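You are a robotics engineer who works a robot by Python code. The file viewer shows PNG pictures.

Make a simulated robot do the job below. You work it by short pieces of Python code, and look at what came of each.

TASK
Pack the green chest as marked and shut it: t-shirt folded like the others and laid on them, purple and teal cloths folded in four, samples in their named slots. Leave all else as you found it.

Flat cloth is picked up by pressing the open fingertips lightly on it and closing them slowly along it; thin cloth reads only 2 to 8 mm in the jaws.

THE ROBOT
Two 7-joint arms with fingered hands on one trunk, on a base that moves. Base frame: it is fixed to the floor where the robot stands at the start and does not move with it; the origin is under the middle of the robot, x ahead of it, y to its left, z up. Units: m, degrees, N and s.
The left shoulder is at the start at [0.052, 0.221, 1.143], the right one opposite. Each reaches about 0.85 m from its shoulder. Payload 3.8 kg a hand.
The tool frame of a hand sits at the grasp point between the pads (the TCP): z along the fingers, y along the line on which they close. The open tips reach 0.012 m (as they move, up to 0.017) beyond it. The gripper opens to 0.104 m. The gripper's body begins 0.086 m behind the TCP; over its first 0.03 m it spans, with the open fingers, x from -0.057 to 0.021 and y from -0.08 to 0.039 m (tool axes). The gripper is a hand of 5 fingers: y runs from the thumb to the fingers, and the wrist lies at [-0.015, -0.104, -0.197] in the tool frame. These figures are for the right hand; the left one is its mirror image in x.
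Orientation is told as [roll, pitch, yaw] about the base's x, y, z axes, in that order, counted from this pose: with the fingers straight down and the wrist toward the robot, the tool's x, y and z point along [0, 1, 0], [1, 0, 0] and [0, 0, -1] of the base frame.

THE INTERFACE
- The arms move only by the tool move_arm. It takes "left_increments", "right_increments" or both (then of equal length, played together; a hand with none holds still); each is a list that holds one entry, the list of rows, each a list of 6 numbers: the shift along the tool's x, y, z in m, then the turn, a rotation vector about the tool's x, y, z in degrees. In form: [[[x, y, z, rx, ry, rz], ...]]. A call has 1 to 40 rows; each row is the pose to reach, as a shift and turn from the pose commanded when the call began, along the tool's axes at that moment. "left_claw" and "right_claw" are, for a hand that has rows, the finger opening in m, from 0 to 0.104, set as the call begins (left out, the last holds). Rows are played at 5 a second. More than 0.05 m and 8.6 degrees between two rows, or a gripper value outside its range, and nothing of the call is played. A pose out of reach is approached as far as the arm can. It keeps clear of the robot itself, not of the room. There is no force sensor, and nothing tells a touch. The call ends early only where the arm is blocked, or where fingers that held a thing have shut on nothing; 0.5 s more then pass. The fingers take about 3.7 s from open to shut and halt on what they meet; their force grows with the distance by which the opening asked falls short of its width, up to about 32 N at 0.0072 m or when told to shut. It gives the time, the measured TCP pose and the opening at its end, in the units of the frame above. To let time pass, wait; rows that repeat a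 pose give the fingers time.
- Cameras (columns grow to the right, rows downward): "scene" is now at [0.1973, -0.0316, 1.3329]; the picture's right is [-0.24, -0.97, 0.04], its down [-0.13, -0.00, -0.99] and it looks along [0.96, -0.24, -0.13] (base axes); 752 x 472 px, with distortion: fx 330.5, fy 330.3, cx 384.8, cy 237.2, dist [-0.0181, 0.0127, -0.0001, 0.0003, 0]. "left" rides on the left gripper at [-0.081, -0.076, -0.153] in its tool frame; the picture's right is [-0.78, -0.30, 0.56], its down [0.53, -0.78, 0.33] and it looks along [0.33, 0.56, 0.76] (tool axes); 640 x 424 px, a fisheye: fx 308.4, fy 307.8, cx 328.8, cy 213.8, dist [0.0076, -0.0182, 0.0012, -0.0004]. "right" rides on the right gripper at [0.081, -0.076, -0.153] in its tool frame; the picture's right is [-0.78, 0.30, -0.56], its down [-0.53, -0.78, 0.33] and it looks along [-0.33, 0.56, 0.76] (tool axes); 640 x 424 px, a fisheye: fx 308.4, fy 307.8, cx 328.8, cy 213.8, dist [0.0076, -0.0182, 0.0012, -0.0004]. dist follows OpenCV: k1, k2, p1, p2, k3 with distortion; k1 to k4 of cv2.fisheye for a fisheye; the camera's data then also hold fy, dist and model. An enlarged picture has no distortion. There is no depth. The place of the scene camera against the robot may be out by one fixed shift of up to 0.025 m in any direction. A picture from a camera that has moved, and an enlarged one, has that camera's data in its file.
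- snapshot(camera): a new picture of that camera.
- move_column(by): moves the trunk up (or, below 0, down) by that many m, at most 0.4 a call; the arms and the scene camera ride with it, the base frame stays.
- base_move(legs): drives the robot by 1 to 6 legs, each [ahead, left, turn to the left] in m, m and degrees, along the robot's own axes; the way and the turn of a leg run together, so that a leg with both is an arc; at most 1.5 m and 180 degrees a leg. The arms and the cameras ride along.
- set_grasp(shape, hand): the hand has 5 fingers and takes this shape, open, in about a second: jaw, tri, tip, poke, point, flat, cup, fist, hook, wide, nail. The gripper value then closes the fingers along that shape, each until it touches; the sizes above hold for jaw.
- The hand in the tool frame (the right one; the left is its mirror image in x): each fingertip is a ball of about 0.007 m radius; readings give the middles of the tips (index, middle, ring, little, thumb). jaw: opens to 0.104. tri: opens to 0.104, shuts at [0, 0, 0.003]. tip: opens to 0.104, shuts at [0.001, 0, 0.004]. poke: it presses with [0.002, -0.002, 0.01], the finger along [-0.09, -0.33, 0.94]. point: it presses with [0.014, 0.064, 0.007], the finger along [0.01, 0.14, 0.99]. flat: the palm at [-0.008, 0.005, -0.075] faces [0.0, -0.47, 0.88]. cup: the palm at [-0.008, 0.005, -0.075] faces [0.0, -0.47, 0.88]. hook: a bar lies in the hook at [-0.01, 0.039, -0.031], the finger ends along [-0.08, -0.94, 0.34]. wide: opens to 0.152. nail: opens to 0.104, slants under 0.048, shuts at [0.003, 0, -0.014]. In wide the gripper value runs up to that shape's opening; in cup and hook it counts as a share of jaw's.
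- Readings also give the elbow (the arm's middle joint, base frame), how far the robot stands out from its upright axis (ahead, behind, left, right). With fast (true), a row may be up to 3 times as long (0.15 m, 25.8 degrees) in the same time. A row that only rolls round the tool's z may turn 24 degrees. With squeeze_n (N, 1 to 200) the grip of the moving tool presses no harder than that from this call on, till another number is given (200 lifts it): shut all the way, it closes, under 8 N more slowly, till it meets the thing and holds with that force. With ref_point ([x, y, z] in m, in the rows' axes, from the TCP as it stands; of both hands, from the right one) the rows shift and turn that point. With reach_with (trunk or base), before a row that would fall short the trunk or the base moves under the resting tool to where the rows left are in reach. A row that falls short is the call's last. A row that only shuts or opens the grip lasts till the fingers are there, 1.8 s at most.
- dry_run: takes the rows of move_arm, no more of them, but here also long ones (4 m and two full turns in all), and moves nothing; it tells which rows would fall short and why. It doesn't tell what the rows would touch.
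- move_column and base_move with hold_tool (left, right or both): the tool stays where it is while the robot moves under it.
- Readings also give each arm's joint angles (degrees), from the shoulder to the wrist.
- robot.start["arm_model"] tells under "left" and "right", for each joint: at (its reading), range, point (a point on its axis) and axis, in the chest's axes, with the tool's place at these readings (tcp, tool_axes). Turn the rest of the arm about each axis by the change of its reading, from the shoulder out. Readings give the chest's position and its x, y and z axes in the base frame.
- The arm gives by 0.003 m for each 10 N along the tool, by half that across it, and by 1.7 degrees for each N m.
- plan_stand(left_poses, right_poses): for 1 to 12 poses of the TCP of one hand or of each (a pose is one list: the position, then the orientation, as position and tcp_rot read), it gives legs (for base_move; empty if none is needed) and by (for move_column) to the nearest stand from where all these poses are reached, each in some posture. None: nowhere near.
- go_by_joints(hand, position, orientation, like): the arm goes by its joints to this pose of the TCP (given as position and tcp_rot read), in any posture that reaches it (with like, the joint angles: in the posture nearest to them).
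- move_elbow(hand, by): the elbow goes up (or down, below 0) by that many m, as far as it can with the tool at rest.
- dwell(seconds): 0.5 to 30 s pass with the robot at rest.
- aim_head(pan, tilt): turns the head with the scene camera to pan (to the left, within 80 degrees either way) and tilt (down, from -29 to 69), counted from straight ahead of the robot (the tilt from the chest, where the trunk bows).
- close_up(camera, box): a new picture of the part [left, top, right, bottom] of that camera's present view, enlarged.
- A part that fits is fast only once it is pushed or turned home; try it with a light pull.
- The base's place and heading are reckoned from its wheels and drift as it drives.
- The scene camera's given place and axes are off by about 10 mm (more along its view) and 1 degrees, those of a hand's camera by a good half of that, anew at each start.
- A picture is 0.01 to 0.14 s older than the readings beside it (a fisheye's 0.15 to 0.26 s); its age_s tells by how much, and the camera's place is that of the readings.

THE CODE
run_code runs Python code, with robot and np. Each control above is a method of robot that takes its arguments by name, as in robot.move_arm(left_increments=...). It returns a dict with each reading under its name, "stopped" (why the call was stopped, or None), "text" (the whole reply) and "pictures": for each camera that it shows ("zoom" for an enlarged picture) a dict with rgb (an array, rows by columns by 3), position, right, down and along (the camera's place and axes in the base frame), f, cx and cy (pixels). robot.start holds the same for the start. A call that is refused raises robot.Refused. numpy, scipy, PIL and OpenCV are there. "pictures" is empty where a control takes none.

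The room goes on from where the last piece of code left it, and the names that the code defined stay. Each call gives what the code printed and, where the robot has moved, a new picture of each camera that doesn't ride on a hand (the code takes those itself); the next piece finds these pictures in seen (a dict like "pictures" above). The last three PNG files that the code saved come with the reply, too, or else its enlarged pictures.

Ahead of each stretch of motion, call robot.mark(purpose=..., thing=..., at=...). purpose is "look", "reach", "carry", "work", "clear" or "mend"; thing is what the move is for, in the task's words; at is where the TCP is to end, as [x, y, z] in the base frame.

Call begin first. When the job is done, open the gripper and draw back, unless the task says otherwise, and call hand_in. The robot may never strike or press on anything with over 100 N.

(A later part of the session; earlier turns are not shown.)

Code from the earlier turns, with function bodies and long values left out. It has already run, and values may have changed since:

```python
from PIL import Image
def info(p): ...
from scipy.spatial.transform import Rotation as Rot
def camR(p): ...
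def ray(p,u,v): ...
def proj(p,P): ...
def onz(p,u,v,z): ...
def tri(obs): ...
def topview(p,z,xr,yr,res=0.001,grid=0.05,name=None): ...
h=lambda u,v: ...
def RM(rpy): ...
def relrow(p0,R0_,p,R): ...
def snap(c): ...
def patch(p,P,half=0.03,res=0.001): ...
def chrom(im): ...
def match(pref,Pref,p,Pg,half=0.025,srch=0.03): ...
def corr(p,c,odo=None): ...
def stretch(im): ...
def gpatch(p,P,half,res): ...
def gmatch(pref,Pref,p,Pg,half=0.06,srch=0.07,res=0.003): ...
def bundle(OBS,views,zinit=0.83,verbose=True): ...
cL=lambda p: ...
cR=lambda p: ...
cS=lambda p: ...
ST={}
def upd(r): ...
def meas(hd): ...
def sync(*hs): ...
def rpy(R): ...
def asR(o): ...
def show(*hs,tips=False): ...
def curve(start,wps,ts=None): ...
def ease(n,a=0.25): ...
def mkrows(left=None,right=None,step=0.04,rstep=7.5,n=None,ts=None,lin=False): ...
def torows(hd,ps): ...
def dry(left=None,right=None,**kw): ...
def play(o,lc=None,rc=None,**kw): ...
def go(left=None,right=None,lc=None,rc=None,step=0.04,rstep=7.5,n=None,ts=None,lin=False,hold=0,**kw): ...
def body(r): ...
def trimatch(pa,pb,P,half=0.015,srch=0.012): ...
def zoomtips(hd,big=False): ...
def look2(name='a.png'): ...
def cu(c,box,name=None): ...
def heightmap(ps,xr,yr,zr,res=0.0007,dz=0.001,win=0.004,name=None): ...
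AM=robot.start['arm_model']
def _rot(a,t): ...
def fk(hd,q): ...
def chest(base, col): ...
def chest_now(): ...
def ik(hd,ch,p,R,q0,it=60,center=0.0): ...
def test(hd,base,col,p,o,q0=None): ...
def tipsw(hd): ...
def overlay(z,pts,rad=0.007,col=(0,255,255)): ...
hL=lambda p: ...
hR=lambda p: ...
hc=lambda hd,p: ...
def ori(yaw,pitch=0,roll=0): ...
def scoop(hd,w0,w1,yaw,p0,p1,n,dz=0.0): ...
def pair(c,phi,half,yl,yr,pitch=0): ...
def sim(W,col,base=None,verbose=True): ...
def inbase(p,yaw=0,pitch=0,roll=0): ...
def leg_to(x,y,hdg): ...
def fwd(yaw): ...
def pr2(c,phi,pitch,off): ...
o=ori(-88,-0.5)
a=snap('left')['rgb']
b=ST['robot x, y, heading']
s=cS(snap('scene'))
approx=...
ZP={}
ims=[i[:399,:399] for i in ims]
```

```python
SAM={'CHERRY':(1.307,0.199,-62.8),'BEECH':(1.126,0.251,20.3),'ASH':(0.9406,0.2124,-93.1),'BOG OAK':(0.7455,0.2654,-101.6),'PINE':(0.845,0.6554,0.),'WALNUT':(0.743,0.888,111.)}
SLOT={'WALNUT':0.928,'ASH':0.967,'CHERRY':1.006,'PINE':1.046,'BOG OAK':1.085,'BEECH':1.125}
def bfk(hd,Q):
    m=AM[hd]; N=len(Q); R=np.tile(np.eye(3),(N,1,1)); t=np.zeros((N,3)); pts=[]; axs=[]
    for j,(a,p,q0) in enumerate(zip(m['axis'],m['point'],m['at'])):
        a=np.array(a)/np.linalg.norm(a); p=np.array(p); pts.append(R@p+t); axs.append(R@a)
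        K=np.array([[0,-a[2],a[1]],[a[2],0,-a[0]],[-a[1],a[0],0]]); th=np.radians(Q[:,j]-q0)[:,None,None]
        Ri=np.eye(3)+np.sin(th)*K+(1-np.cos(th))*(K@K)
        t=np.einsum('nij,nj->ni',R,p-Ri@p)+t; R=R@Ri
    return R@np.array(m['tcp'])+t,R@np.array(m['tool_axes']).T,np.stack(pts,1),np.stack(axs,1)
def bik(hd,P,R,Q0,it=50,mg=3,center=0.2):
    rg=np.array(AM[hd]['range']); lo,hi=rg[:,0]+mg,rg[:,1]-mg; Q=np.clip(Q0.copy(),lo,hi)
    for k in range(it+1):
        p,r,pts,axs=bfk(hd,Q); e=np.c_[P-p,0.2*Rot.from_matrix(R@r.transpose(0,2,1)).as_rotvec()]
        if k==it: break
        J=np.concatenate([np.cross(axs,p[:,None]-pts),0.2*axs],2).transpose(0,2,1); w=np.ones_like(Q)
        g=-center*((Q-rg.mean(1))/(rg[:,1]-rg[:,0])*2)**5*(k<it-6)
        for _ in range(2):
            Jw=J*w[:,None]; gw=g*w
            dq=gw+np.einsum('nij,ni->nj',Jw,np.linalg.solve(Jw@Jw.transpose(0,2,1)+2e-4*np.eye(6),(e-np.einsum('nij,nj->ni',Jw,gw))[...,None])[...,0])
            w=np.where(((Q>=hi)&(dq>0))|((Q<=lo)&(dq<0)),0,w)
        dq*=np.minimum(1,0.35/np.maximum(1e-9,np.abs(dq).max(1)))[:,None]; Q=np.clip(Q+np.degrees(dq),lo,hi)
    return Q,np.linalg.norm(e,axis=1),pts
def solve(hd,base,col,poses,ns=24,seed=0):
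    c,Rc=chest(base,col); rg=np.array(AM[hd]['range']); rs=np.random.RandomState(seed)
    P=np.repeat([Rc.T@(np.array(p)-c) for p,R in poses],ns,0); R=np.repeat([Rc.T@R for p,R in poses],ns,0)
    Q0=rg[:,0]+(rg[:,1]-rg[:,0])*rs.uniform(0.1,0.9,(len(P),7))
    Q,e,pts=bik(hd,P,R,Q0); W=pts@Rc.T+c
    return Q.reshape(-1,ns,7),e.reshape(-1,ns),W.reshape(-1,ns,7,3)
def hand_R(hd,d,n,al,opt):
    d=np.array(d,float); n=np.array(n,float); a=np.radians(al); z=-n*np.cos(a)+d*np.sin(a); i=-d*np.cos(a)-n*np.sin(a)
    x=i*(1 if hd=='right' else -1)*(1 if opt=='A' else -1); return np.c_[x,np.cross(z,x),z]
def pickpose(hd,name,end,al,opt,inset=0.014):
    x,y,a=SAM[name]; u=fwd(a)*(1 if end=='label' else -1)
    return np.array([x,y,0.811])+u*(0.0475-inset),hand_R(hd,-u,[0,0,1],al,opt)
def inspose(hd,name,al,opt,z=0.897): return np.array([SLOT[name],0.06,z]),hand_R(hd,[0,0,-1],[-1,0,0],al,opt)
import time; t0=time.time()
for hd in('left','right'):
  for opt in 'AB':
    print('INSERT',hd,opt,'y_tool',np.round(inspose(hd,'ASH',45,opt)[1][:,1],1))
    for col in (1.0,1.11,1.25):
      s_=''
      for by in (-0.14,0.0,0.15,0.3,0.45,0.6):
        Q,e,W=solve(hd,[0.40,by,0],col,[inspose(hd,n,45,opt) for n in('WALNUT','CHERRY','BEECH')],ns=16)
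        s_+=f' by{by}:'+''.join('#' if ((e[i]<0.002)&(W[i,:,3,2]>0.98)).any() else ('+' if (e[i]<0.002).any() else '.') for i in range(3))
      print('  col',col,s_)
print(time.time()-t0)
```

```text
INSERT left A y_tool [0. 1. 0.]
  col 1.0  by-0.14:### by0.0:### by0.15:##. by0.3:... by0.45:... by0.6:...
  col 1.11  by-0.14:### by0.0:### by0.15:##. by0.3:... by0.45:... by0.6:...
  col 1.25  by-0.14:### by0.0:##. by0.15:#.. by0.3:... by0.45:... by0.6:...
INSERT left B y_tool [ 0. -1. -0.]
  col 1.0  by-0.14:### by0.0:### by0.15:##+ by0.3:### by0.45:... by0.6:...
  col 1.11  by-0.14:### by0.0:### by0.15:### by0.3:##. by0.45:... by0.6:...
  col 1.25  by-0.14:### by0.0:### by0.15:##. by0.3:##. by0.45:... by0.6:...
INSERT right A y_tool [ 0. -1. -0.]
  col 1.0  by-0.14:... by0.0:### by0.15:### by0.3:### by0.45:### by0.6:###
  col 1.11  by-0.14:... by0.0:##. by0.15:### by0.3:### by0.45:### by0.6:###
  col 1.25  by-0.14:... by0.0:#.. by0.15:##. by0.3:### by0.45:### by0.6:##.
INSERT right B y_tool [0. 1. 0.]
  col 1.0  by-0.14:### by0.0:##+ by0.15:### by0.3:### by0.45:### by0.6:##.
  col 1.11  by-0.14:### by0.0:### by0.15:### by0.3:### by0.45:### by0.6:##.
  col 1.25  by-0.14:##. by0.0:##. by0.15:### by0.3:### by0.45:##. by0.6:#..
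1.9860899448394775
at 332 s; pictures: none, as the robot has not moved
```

```python
names=list(SAM)
for hd,opt in(('right','A'),('left','A'),('left','B'),('right','B')):
  print('PICK',hd,opt,names,'(label,plain)')
  for col in (0.98,1.11):
    for by in (0.0,0.15,0.3,0.45,0.6,0.75,0.9):
        poses=[pickpose(hd,n,end,45,opt) for n in names for end in('label','plain')]
        Q,e,W=solve(hd,[0.42,by,0],col,poses,ns=20)
        ok=[('#' if ((e[i]<0.002)&(W[i,:,3,2]>0.93)).any() else ('+' if (e[i]<0.002).any() else '.')) for i in range(12)]
        print(f'  col {col} by {by}: '+'  '.join(ok[2*i]+ok[2*i+1] for i in range(6)))
```

```text
PICK right A ['CHERRY', 'BEECH', 'ASH', 'BOG OAK', 'PINE', 'WALNUT'] (label,plain)
  col 0.98 by 0.0: ..  .#  #.  #.  ..  ..
  col 0.98 by 0.15: ..  .#  #.  #.  ..  ..
  col 0.98 by 0.3: ..  .#  ##  ##  ..  ..
  col 0.98 by 0.45: .#  .#  ##  #.  .#  ..
  col 0.98 by 0.6: .#  .#  .#  #.  ..  .#
  col 0.98 by 0.75: ..  ..  .#  #.  ..  .#
  col 0.98 by 0.9: ..  ..  .#  .#  ..  ##
  col 1.11 by 0.0: ..  ..  ..  #.  ..  ..
  col 1.11 by 0.15: ..  .#  #.  #.  ..  ..
  col 1.11 by 0.3: ..  .#  ##  ##  ..  ..
  col 1.11 by 0.45: ..  .#  ##  ##  .#  ..
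  col 1.11 by 0.6: ..  .#  .#  #.  .#  .#
  col 1.11 by 0.75: ..  ..  .#  #.  ..  .#
  col 1.11 by 0.9: ..  ..  .#  .#  ##  ##
PICK left A ['CHERRY', 'BEECH', 'ASH', 'BOG OAK', 'PINE', 'WALNUT'] (label,plain)
  col 0.98 by 0.0: ..  .#  ##  .#  ##  .#
  col 0.98 by 0.15: ..  .#  ##  .#  ##  .#
  col 0.98 by 0.3: ..  .#  .#  .#  .#  ..
  col 0.98 by 0.45: ..  .#  .#  .#  ..  #.
  col 0.98 by 0.6: ..  ..  ..  .#  ..  #.
  col 0.98 by 0.75: ..  ..  ..  ..  ..  ##
  col 0.98 by 0.9: ..  ..  ..  ..  .#  ..
  col 1.11 by 0.0: ..  .#  ##  .#  .#  .#
  col 1.11 by 0.15: ..  .#  ##  ##  ##  .#
  col 1.11 by 0.3: ..  .#  .#  +#  ##  .#
  col 1.11 by 0.45: ..  .#  ..  .#  #.  #.
  col 1.11 by 0.6: ..  ..  ..  .#  ..  ##
  col 1.11 by 0.75: ..  ..  ..  ..  .#  ##
  col 1.11 by 0.9: ..  ..  ..  ..  .#  #.
PICK left B ['CHERRY', 'BEECH', 'ASH', 'BOG OAK', 'PINE', 'WALNUT'] (label,plain)
  col 0.98 by 0.0: .#  .#  .#  ##  .#  ..
  col 0.98 by 0.15: .#  ..  .#  #.  ..  .#
  col 0.98 by 0.3: ..  ..  .#  ..  #.  ##
  col 0.98 by 0.45: ..  ..  .#  ..  #.  ##
  col 0.98 by 0.6: ..  ..  .+  .#  ##  .#
  col 0.98 by 0.75: ..  ..  ..  ..  #.  .#
  col 0.98 by 0.9: ..  ..  ..  ..  #.  .#
  col 1.11 by 0.0: ..  .#  .#  ##  .#  ..
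  col 1.11 by 0.15: ..  .#  .#  ##  .#  .#
  col 1.11 by 0.3: ..  ..  .#  ..  #.  ##
  col 1.11 by 0.45: ..  ..  .#  .#  ##  ##
  col 1.11 by 0.6: ..  ..  .#  .#  ##  ##
  col 1.11 by 0.75: ..  ..  ..  ..  #.  .#
  col 1.11 by 0.9: ..  ..  ..  ..  ..  .#
PICK right B ['CHERRY', 'BEECH', 'ASH', 'BOG OAK', 'PINE', 'WALNUT'] (label,plain)
  col 0.98 by 0.0: ..  ..  #.  #.  ..  ..
  col 0.98 by 0.15: ..  .+  #.  ..  ..  ..
  col 0.98 by 0.3: ..  .#  #.  .#  ..  ..
  col 0.98 by 0.45: ..  .#  #.  .#  #.  ..
  col 0.98 by 0.6: ..  .#  #.  ##  ##  .#
  col 0.98 by 0.75: ..  .#  ##  ##  ##  ..
  col 0.98 by 0.9: ..  .#  .#  ##  #.  #.
  col 1.11 by 0.0: ..  ..  #.  +.  ..  ..
  col 1.11 by 0.15: ..  .#  #.  #.  ..  ..
  col 1.11 by 0.3: ..  .#  #.  .#  ..  ..
  col 1.11 by 0.45: ..  .#  #.  .#  ..  .#
  col 1.11 by 0.6: ..  .#  ##  ##  ##  .#
  col 1.11 by 0.75: ..  .#  ##  ##  ##  .#
  col 1.11 by 0.9: ..  .#  ..  ##  #.  ##
at 332 s; pictures: none, as the robot has not moved
```

```python
W1=[([0.865,0.39,1.05],ori(-68)),([0.81,0.22,1.085],ori(-32)),([0.762,0.05,1.06],ori(-4,2))]
W2=[([0.755,0.035,0.97],ori(-2,3)),([0.768,0.035,0.94],ori(-1,4)),([0.812,0.034,0.908],ori(0,7)),([0.846,0.033,0.875],ori(1,12)),([0.862,0.033,0.852],ori(1,15))]
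print(dry(right=W1)); print(dry(right=W1+W2))
sim([(None,w) for w in W1+W2],1.11)
```

```text
(15, ['every row is in reach'])
(27, ['every row is in reach'])
r e0 [145, 20, -110, 104, -74, 108, -40] elb [0.7  0.18 1.29] 
r e0 [159, 70, -110, 136, -90, 103, -91] elb [ 0.56 -0.02  1.2 ] 
r e0 [164, 113, -107, 131, -95, 104, -159] elb [ 0.45 -0.03  1.02] 
r e0 [158, 128, -113, 135, -104, 97, -169] elb [0.41 0.   0.96] 
r e0 [151, 127, -115, 134, -106, 89, -170] elb [ 0.39 -0.    0.98] 
r e0 [151, 118, -125, 126, -108, 82, -168] elb [ 0.43 -0.02  1.  ] 
r e0 [152, 106, -136, 116, -105, 75, -166] elb [ 0.46 -0.04  1.04] 
r e0 [152, 98, -142, 111, -102, 69, -164] elb [ 0.49 -0.04  1.07]
at 332 s; pictures: scene
```

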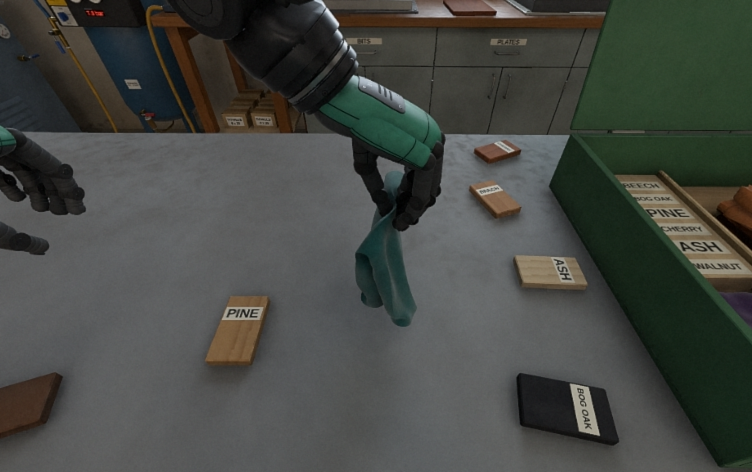

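```python
robot.mark(purpose='carry',thing='teal cloth',at=[0.762,0.05,1.06])
go(right=W1,step=0.035,rstep=6)
upd(robot.aim_head(pan=-35,tilt=36))
show('right')
pR1=snap('right'); Image.fromarray(pR1['rgb']).save('r.png')
topview(hR(pR1),0.835,(0.66,1.2),(-0.12,0.2),0.0006,0.02,'t.png')
```

```text
right [0.762  0.0492 1.0598] [-0.2  1.8 -3.8] w 0.0 err mm [-0.  -0.8 -0.2] J [144.4, 112.6, -91.1, 130.8, -90.5, 97.7, -158.8] elb [0.426, -0.033, 1.0439]
at 338 s; pictures: scene, r.png, t.png
```

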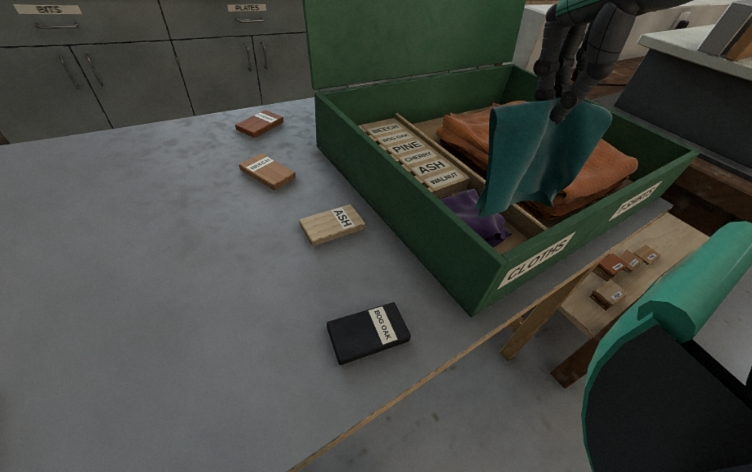

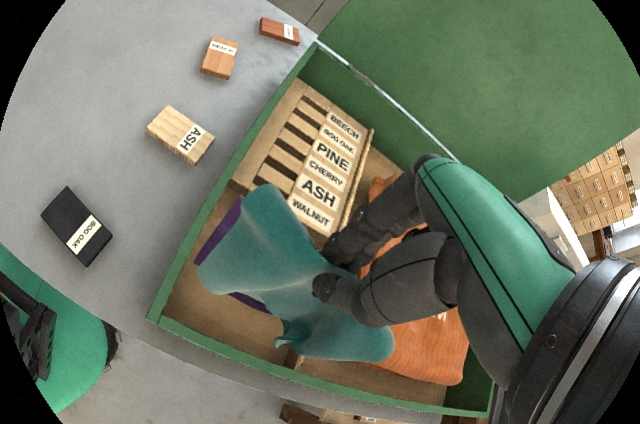

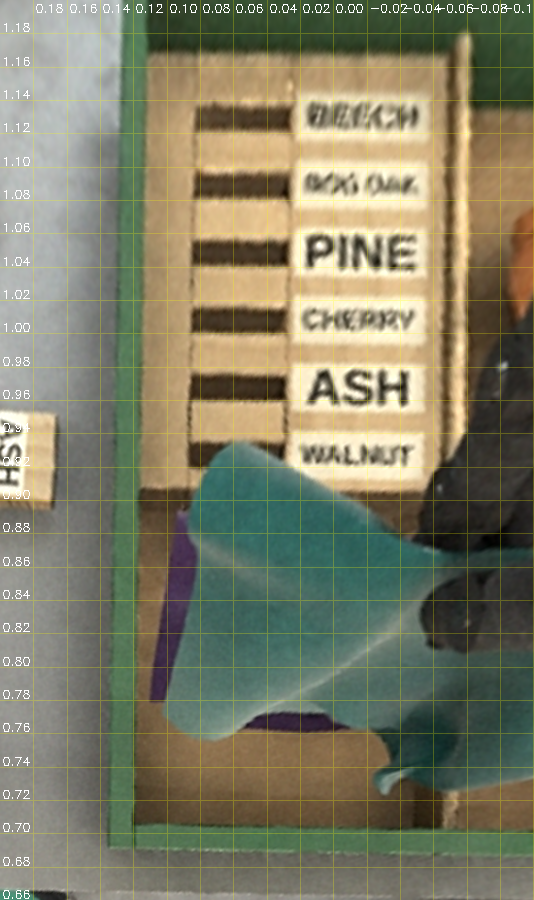

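```python
zs=cS(cu('scene',[430,85,650,245],'z.png')); zr=cR(cu('right',[170,160,410,400],'y.png'))
print(zs['rgb'].shape, zr['rgb'].shape)
```

```text
(472, 752, 3) (640, 640, 3)
at 338 s; pictures: z.png, y.png
```

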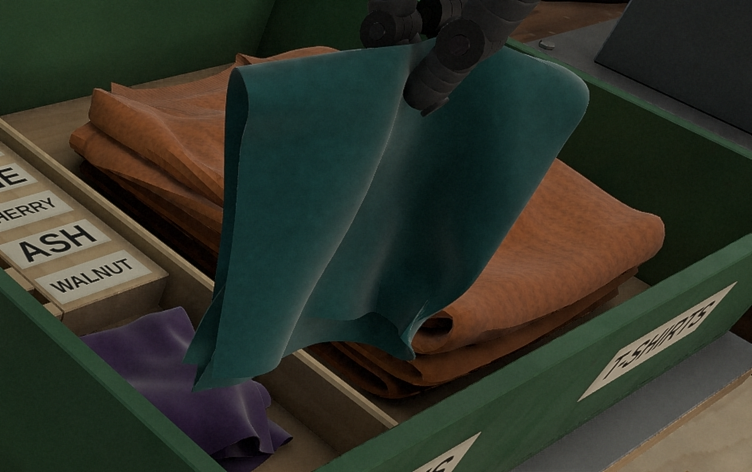

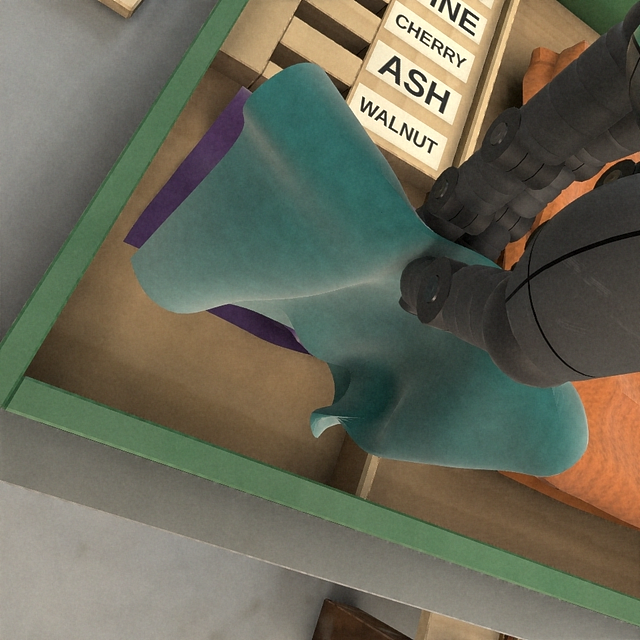

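```python
for nm,a,b in(('bottom left',(193,391),(132,257)),('bottom right',(415,358),(317,438)),('top left',(236,68),(300,64)),('top right',(588,100),(572,468)),('purple near-left',(200,470),(124,242))):
    print(nm,[np.round(x,3) for x in tri([(zs,*a),(zr,*b)])])
```

```text
bottom left [array([0.756, 0.102, 0.927]), array([0.001, 0.001])]
bottom right [array([0.716, 0.004, 0.939]), array([0., 0.])]
top left [array([0.795, 0.099, 1.055]), array([0., 0.])]
top right [array([ 0.724, -0.029,  1.052]), array([0., 0.])]
purple near-left [array([0.754, 0.1  , 0.891]), array([0.014, 0.014])]
at 338 s; pictures: none, as the robot has not moved
```

```python
def W2f(yw):
    return [([0.762,0.045,1.02],ori(yw*0.6,2)),([0.765,0.04,0.97],ori(yw,3)),([0.776,0.04,0.94],ori(yw,4)),([0.816,0.038,0.908],ori(yw,7)),([0.848,0.036,0.875],ori(yw,12)),([0.862,0.036,0.852],ori(yw,15))]
for base,col in (([0.419,0.468,0],1.11),([0.419,0.468,0],1.25),([0.36,0.34,0],1.11),([0.34,0.30,0],1.11),([0.40,0.32,0],1.22)):
    print(base,col); sim([(None,w) for w in W2f(20)],col,base)
print(dry(right=W2f(20)))
```

```text
[0.419, 0.468, 0] 1.11
r e22 [149, 116, -102, 131, -90, 95, -170] elb [ 0.42 -0.03  1.02] 
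r e51 [104, 116, -76, 134, -88, 73, -170] elb [ 0.38 -0.03  1.1 ] 
r e48 [90, 116, -73, 135, -93, 62, -170] elb [ 0.39 -0.03  1.13] 
r e38 [56, 114, -52, 128, -90, 48, -170] elb [ 0.43 -0.03  1.18] 
r e37 [38, 102, -35, 119, -95, 53, -170] elb [ 0.49 -0.04  1.15] 
r e39 [3, 112, -10, 114, -86, 42, -170] elb [ 0.53 -0.03  1.2 ] 
[0.419, 0.468, 0] 1.25
r e13 [46, 121, -61, 131, -90, 31, -170] elb [ 0.37 -0.02  1.35] 
r e30 [16, 121, -47, 127, -95, 13, -170] elb [ 0.44 -0.02  1.38] 
r e17 [-1, 125, -39, 123, -90, 4, -170] elb [ 0.48 -0.    1.4 ] 
r e22 [-14, 108, -20, 112, -97, 19, -170] elb [ 0.5  -0.03  1.32] 
r e37 [-37, 122, -6, 101, -83, 13, -170] elb [ 0.57 -0.    1.35] 
r e43 [-47, 120, 4, 96, -84, 18, -170] elb [ 0.58 -0.    1.32] 
[0.36, 0.34, 0] 1.11
r e0 [141, 96, -103, 135, -91, 80, -151] elb [ 0.43 -0.17  1.1 ] 
r e0 [136, 100, -109, 135, -93, 73, -163] elb [ 0.41 -0.17  1.08] 
r e0 [133, 98, -112, 134, -96, 68, -162] elb [ 0.42 -0.17  1.09] 
r e0 [130, 88, -117, 124, -97, 62, -162] elb [ 0.46 -0.17  1.11] 
r e0 [127, 78, -120, 114, -94, 59, -163] elb [ 0.51 -0.16  1.13] 
r e0 [124, 72, -121, 108, -93, 57, -164] elb [ 0.54 -0.15  1.13] 
[0.34, 0.3, 0] 1.11
r e0 [140, 87, -105, 134, -93, 77, -143] elb [ 0.45 -0.21  1.12] 
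r e0 [135, 90, -110, 134, -95, 69, -154] elb [ 0.43 -0.21  1.11] 
r e0 [132, 88, -113, 133, -98, 65, -153] elb [ 0.44 -0.21  1.11] 
r e0 [128, 79, -117, 123, -98, 60, -154] elb [ 0.48 -0.2   1.13] 
r e0 [124, 69, -119, 112, -95, 57, -156] elb [ 0.53 -0.18  1.14] 
r e0 [121, 64, -119, 106, -93, 56, -158] elb [ 0.55 -0.17  1.14] 
[0.4, 0.32, 0] 1.22
r e3 [132, 101, -125, 142, -110, 67, -146] elb [ 0.42 -0.19  1.18] 
r e0 [127, 102, -131, 139, -113, 58, -157] elb [ 0.41 -0.19  1.18] 
r e0 [125, 97, -135, 135, -116, 52, -154] elb [ 0.43 -0.19  1.19] 
r e0 [124, 81, -140, 123, -114, 43, -149] elb [ 0.5  -0.19  1.23] 
r e0 [119, 67, -141, 111, -105, 38, -150] elb [ 0.56 -0.16  1.25] 
r e0 [114, 60, -141, 104, -100, 36, -152] elb [ 0.59 -0.14  1.25] 
(11, ['right hand would fall short: row 3, 4, 5, 6, 7, 8, 9, 10, 11 (row 3: joint 7 at its end (1 is at the shoulder); short by 0.009 m and 3.0 degrees; another posture of the arm reaches the last pose; with reach_with the robot looks for a place from which the rows are in reach)'])
at 338 s; pictures: scene
```

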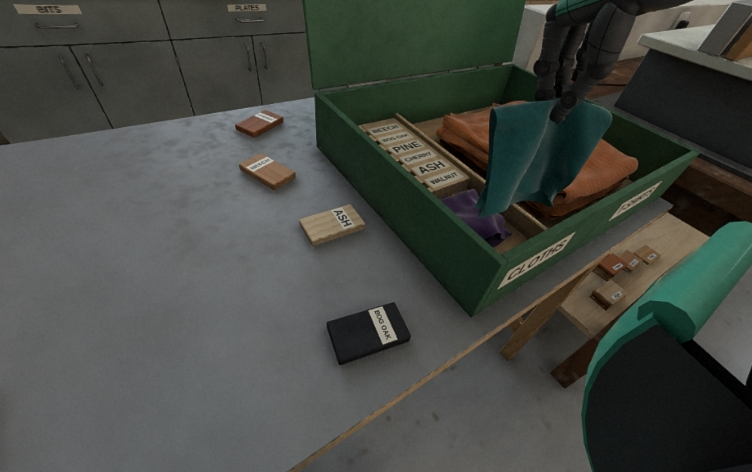

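```python
robot.mark(purpose='carry',thing='teal cloth',at=[0.762,0.05,1.06])
r=robot.base_move(legs=[leg_to(0.35,0.31,0)],hold_tool='right'); body(r)
print(ST['robot x, y, heading'],ST['chest position'],r['stopped']); show('left','right')
zs=cS(cu('scene',[380,60,660,260],'z.png')); zr=cR(cu('right',[130,140,410,420],'y.png'))
pR2=snap('right'); topview(hR(pR2),0.835,(0.66,1.2),(-0.12,0.2),0.0006,0.02,'t.png')
```

```text
base [0.3522, 0.3135, -0.2] chest [0.3792, 0.3137, 1.1094] bow 11.2 travel [-0.184, 0.272] out [0.5, 0.38, 0.56, 0.57]
[0.3522, 0.3135, -0.2] [0.3792, 0.3137, 1.1094] None
left [0.7912 0.645  0.9792] [-0.1 -8.  -0.2] w 0.0357 err mm [0. 0. 0.] J [46.1, 117.8, -30.9, 137.9, 78.7, -42.0, 47.1] elb [0.3671, 0.8, 1.2172]
right [0.7636 0.0529 1.0598] [ 0.   1.8 -3.6] w 0.0 err mm [0. 0. 0.] J [138.3, 83.2, -94.4, 134.5, -92.9, 89.7, -125.6] elb [0.4709, -0.194, 1.139]
at 343 s; pictures: scene, z.png, y.png, t.png
```

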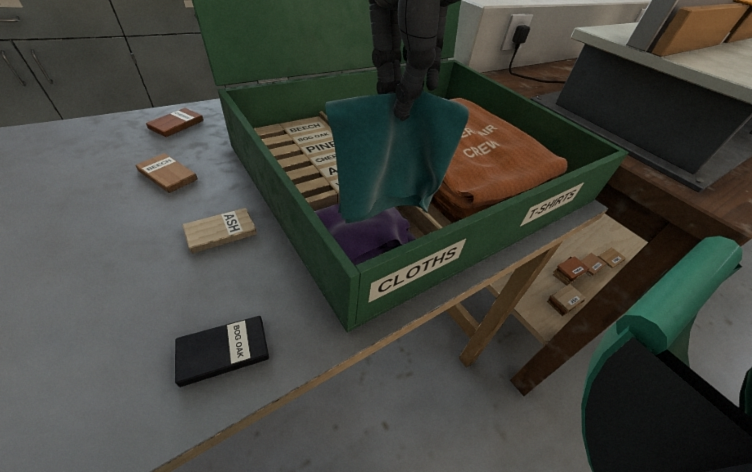

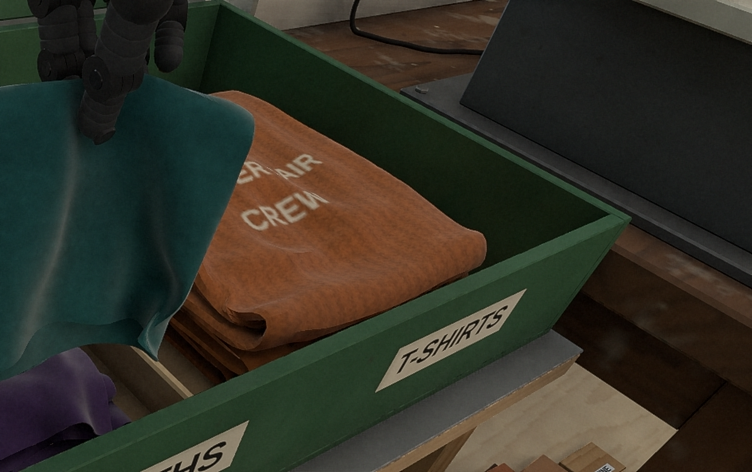

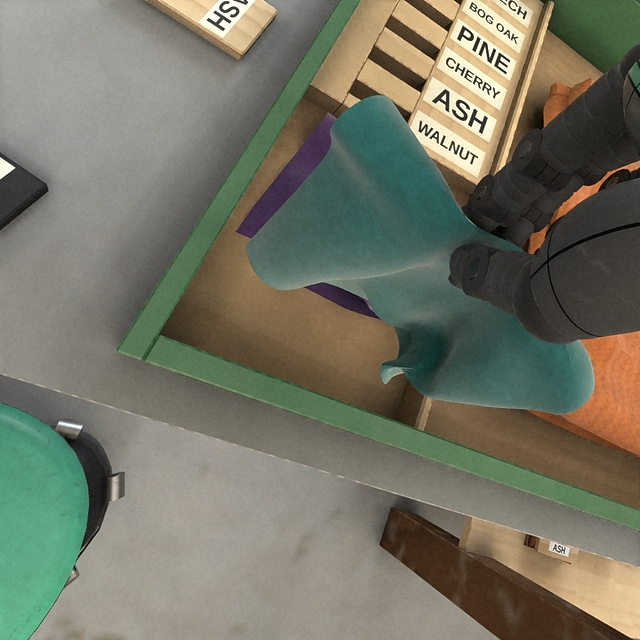

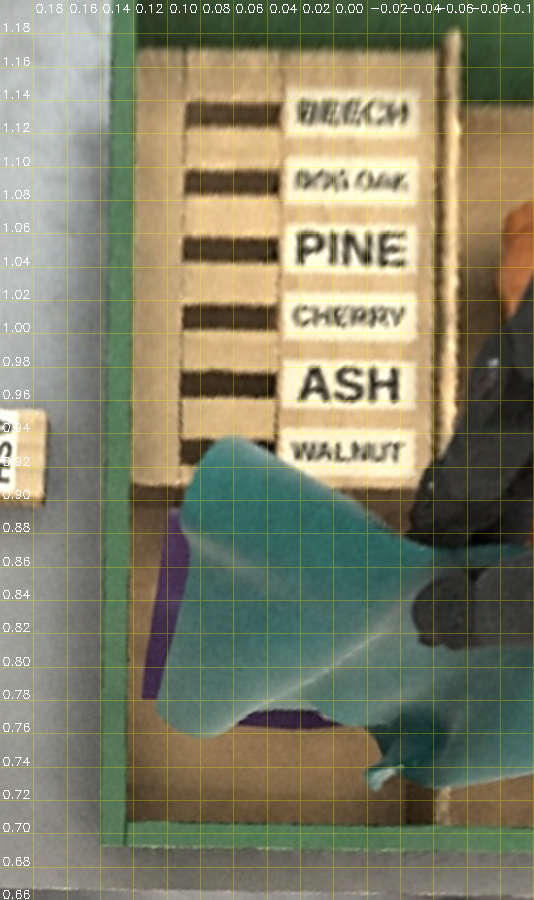

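```python
yw=20
W2=[([0.772,0.048,1.02],ori(14,2)),([0.775,0.047,0.965],ori(yw,3)),([0.785,0.047,0.94],ori(yw,4)),([0.822,0.047,0.908],ori(yw,7)),([0.851,0.047,0.877],ori(yw-2,12)),([0.863,0.047,0.855],ori(yw-4,15))]
d=dry(right=W2); print(d)
if 'every row' in d[1][0]:
    robot.mark(purpose='carry',thing='teal cloth',at=[0.863,0.047,0.855])
    go(right=W2[:2],step=0.025,rstep=5)
    zs=cS(cu('scene',[260,110,500,290],'z.png')); zr=cR(cu('right',[130,140,410,420],'y.png')); show('right')
```

```text
(11, ['every row is in reach'])
right [0.7747 0.0465 0.9642] [ 0.1  2.9 20. ] w 0.0 err mm [-0.3 -0.5 -0.8] J [125.5, 92.2, -100.8, 134.8, -94.9, 69.0, -155.0] elb [0.4382, -0.2009, 1.1039]
at 346 s; pictures: scene, z.png, y.png
```

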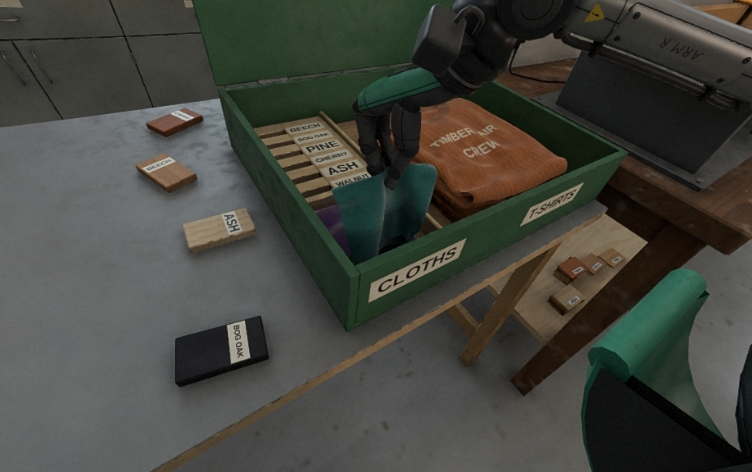

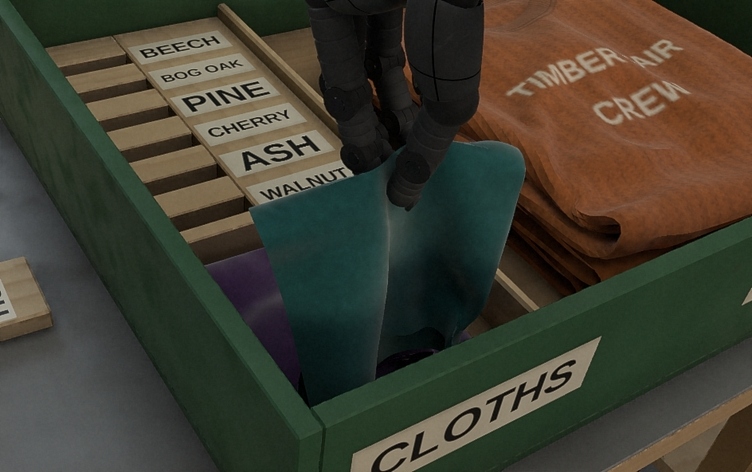

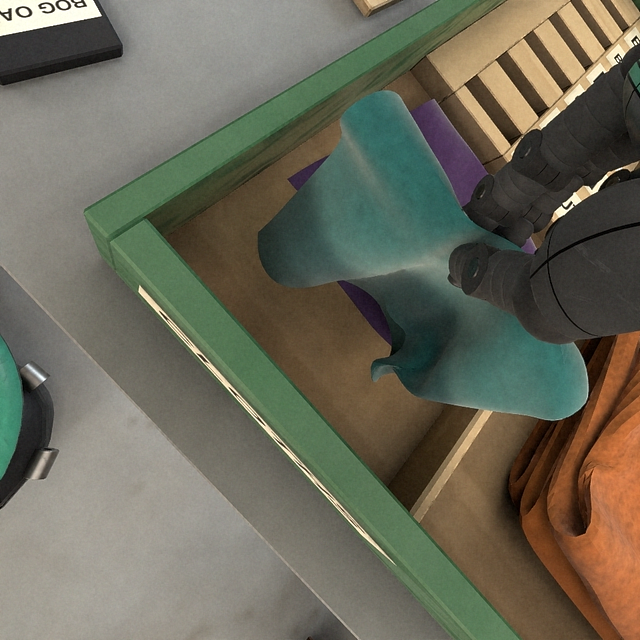

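```python
go(right=W2[2:],step=0.018,rstep=4)
zs=cS(cu('scene',[260,140,500,300],'z.png')); zr=cR(cu('right',[130,140,450,424],'y.png')); show('right')
topview(hR(snap('right')),0.83,(0.68,0.96),(-0.10,0.16),0.0005,0.02,'t.png')
```

```text
right [0.8622 0.0467 0.855 ] [-0.1 14.9 16.2] w 0.0 err mm [-0.8 -0.3 -0. ] J [116.4, 68.1, -112.4, 109.5, -97.6, 60.5, -152.4] elb [0.5519, -0.1679, 1.126]
at 349 s; pictures: scene, z.png, y.png, t.png
```

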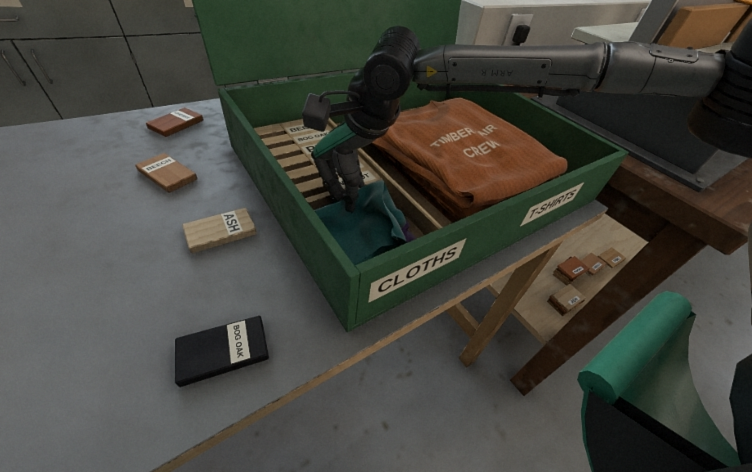

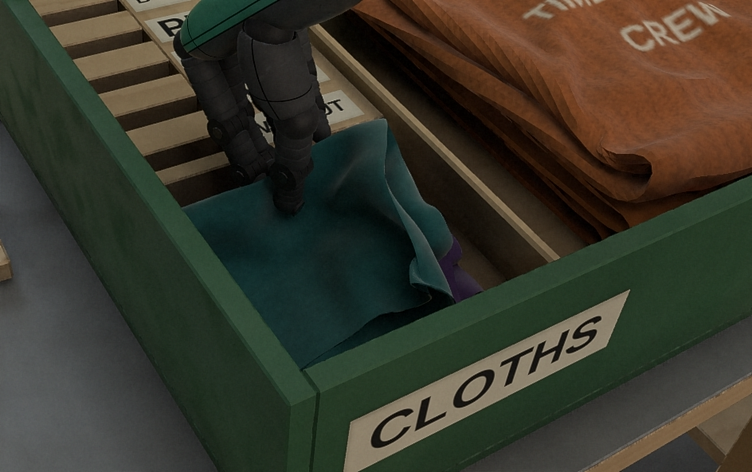

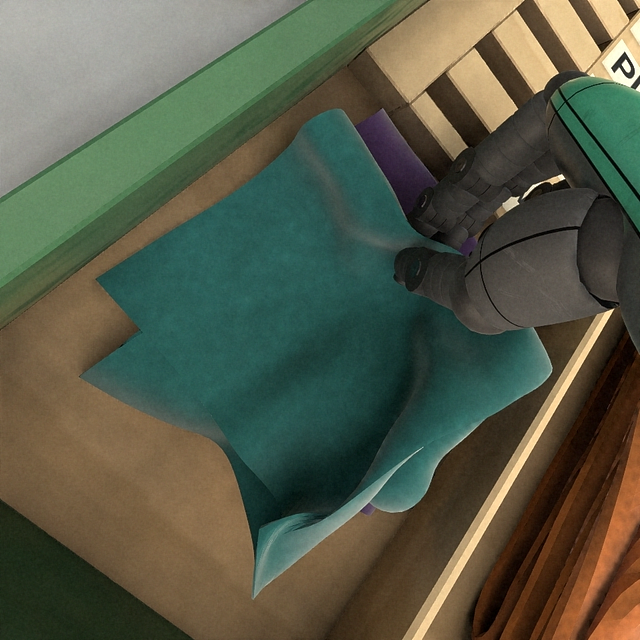

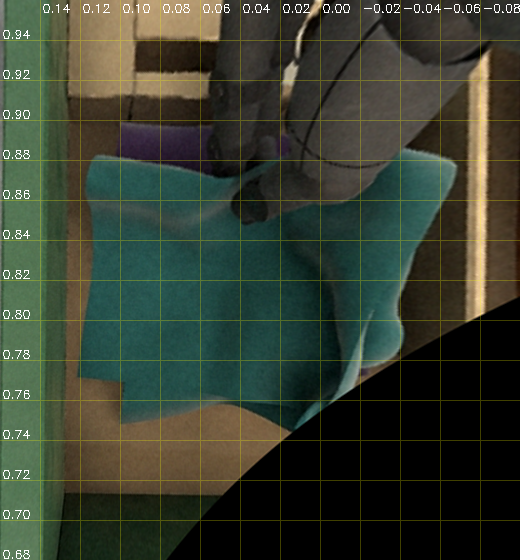

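```python
robot.mark(purpose='clear',thing='teal cloth',at=[0.85,0.035,0.92])
go(right=[([0.866,0.047,0.856],ori(16,14)),([0.867,0.046,0.865],ori(15,12)),([0.862,0.042,0.89],ori(12,8)),([0.85,0.035,0.925],ori(8,4))],rc=0.026,n=10,lin=True,ts=[0.3,0.55,0.8,1.0])
zs=cS(cu('scene',[260,140,500,300],'z.png')); zr=cR(cu('right',[130,140,450,424],'y.png')); show('right')
pA=cR(snap('right'))
H,C=heightmap([zr,zs],(0.72,0.92),(-0.07,0.13),(0.81,0.89),res=0.0004,name='h.png')
```

```text
right [0.8497 0.0348 0.9248] [0.1 4.1 8.1] w 0.0258 err mm [-0.3 -0.2 -0.2] J [121.6, 79.5, -106.8, 121.7, -104.7, 63.9, -141.8] elb [0.498, -0.19, 1.1222]
at 352 s; pictures: scene, z.png, y.png, h.png
```

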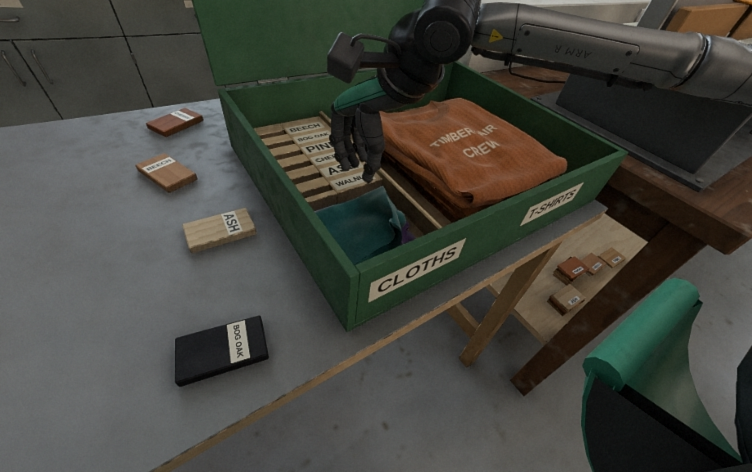

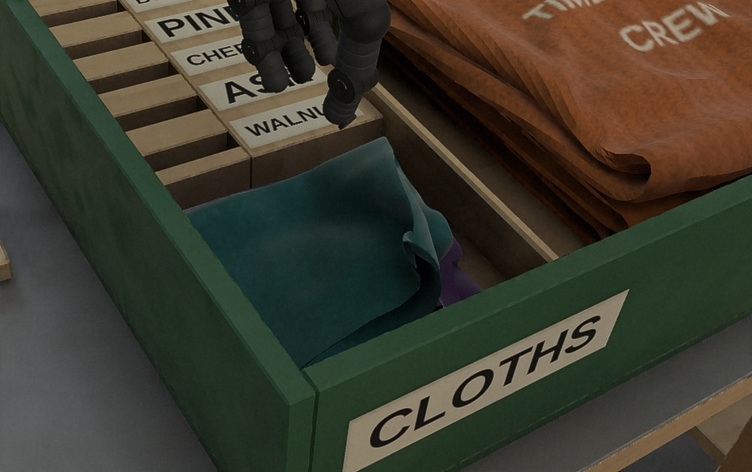

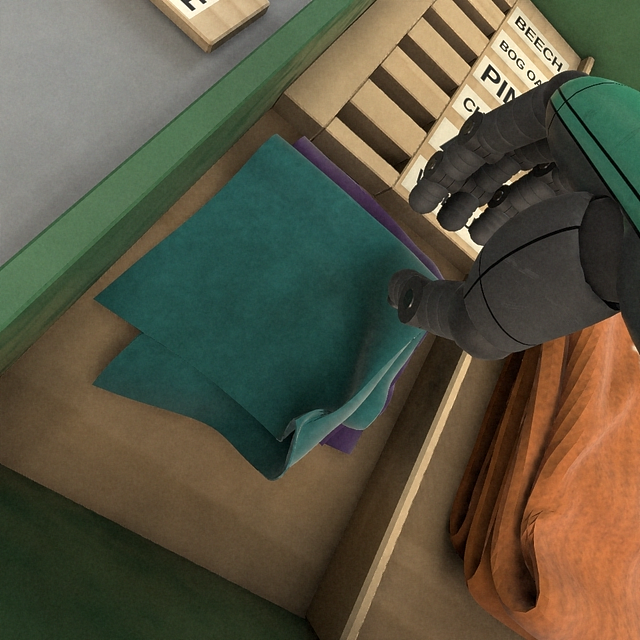

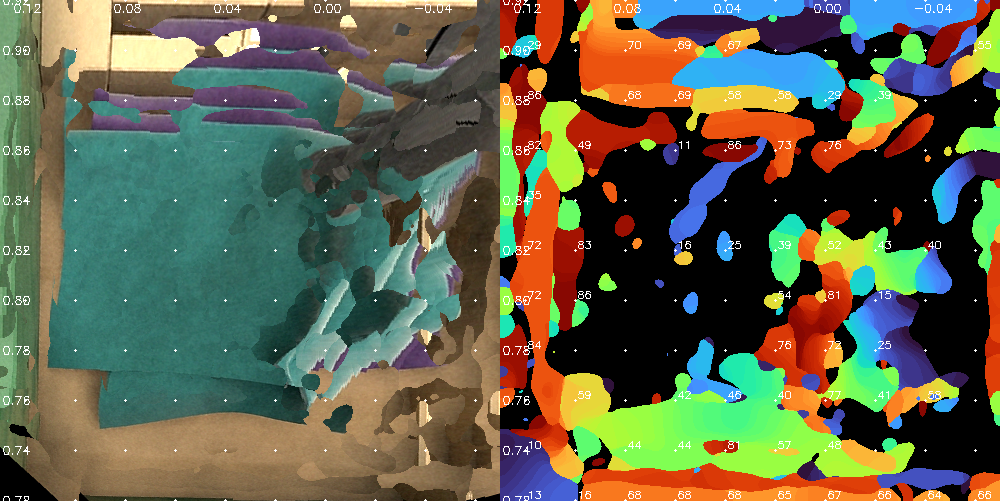

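```python
zs=cS(cu('scene',[350,175,440,250],'z.png')); zr=cR(cu('right',[240,260,370,380],'y.png'))
```

```text
at 352 s; pictures: z.png, y.png
```

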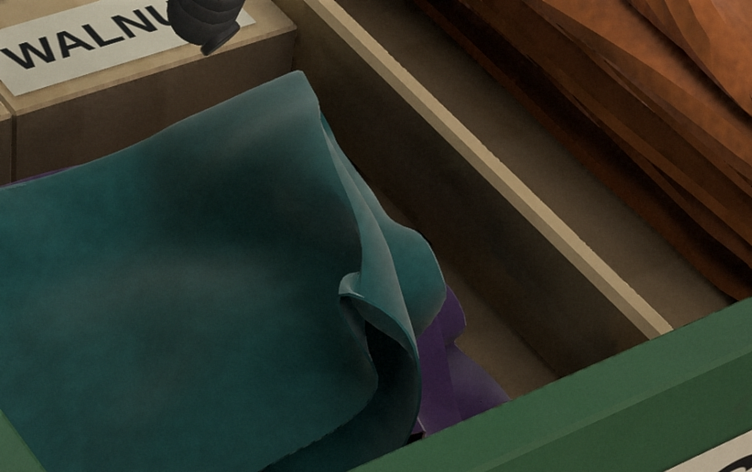

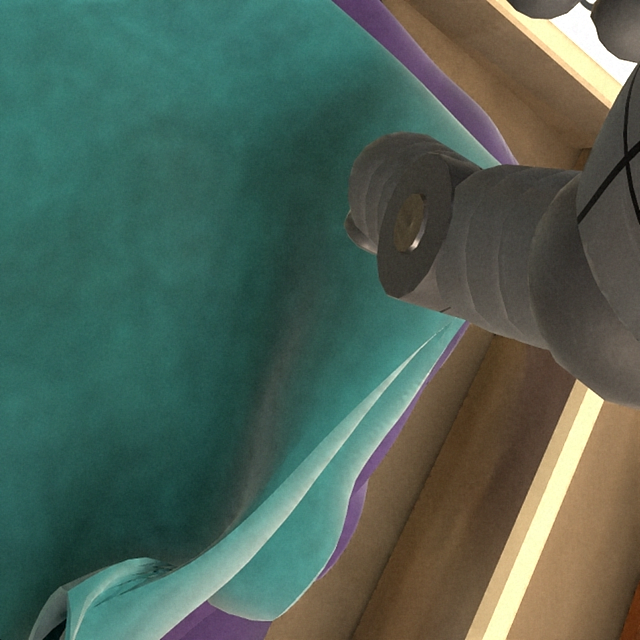

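```python
for nm,a,b in(('curl tip',(340,293),(68,590)),('ridge far',(322,112),(450,322)),('lobe',(445,290),(290,610))):
    print(nm,[np.round(x,3) for x in tri([(zs,*a),(zr,*b)])])
zr2=cR(cu('right',[200,290,330,410],'x.png'))
```

```text
curl tip [array([0.775, 0.018, 0.879]), array([0., 0.])]
ridge far [array([ 0.84 , -0.023,  0.869]), array([0., 0.])]
lobe [array([ 0.79 , -0.031,  0.846]), array([0.002, 0.002])]
at 352 s; pictures: x.png
```

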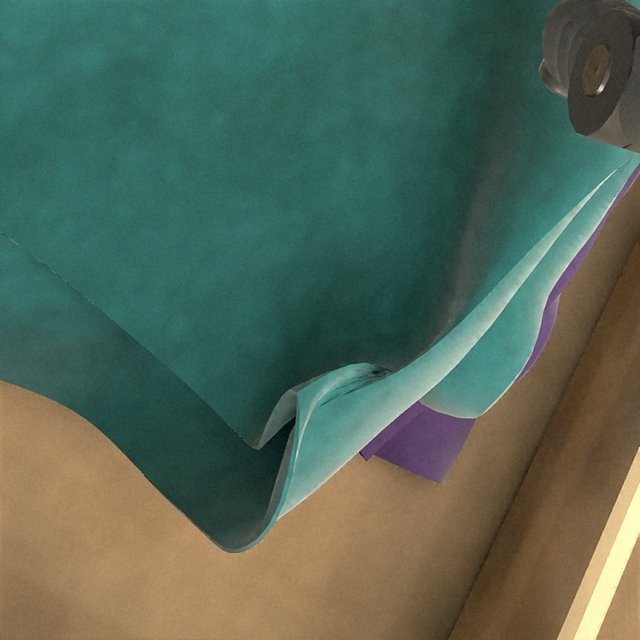

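```python
S1=[([0.825,0.045,0.945],ori(-35,8)),([0.808,0.052,0.915],ori(-75,12)),([0.805,0.052,0.865],ori(-85,12))]
S2=[([0.805,0.035,0.858],ori(-85,8)),([0.805,0.005,0.858],ori(-85,0)),([0.805,-0.012,0.855],ori(-85,-6)),([0.805,-0.014,0.838],ori(-85,-6))]
print(dry(right=S1+S2)); sim([(None,w) for w in S1+S2],1.11)
def corners(p,R,hd='right'):
    sg=1 if hd=='right' else -1
    pts={'body':[[x*sg,y,z] for x in(-0.057,0.021) for y in(-0.08,0.039) for z in(-0.086,)],'wrist':[[-0.015*sg,-0.104,-0.197]],'cam':[[0.081*sg,-0.076,-0.153]]}
    for k,v in pts.items(): print(' ',k,np.round(np.array(v)@R.T+p,3).tolist())
for w in (S1[-1],S2[-1]): corners(np.array(w[0]),w[1])
```

```text
(20, ['every row is in reach'])
r e0 [124, 70, -105, 125, -109, 90, -91] elb [ 0.54 -0.17  1.15] 
r e0 [120, 62, -106, 120, -101, 103, -50] elb [ 0.57 -0.15  1.15] 
r e0 [115, 60, -109, 119, -103, 100, -38] elb [ 0.59 -0.15  1.13] 
r e0 [114, 60, -111, 119, -106, 102, -38] elb [ 0.59 -0.15  1.13] 
r e0 [115, 60, -114, 119, -112, 106, -38] elb [ 0.59 -0.15  1.13] 
r e0 [115, 58, -116, 119, -116, 109, -37] elb [ 0.59 -0.14  1.13] 
r e0 [113, 58, -118, 118, -117, 107, -36] elb [ 0.59 -0.14  1.13] 
  body [[0.743, 0.107, 0.966], [0.753, -0.009, 0.941], [0.821, 0.114, 0.966], [0.831, -0.002, 0.941]]
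  wrist [[0.785, 0.111, 1.079]]
  cam [[0.882, 0.101, 1.03]]
  body [[0.74, 0.069, 0.915], [0.751, -0.049, 0.928], [0.818, 0.076, 0.915], [0.829, -0.042, 0.928]]
  wrist [[0.779, 0.108, 1.023]]
  cam [[0.878, 0.084, 0.982]]
at 352 s; pictures: scene
```

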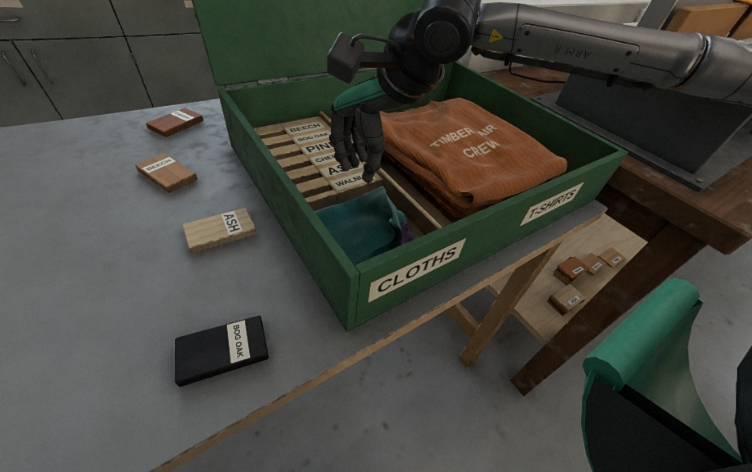

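```python
robot.mark(purpose='reach',thing='teal cloth',at=[0.805,0.052,0.865])
go(right=S1,rc=0.012,rstep=8)
a=cu('right',[150,130,450,424])['rgb']
robot.mark(purpose='work',thing='teal cloth',at=[0.805,-0.012,0.855])
go(right=S2[:3],step=0.012)
b=cu('right',[150,130,450,424])['rgb']; Image.fromarray(np.hstack([a,b])).save('a.png'); show('right')
zs=cS(cu('scene',[300,150,460,270],'z.png'))
```

```text
right [ 0.8056 -0.0119  0.8554] [  0.3  -6.  -85. ] w 0.0108 err mm [0.6 0.1 0.4] J [117.6, 58.4, -118.9, 119.4, -114.9, 108.1, -36.3] elb [0.591, -0.143, 1.1371]
at 358 s; pictures: scene, a.png, z.png
```

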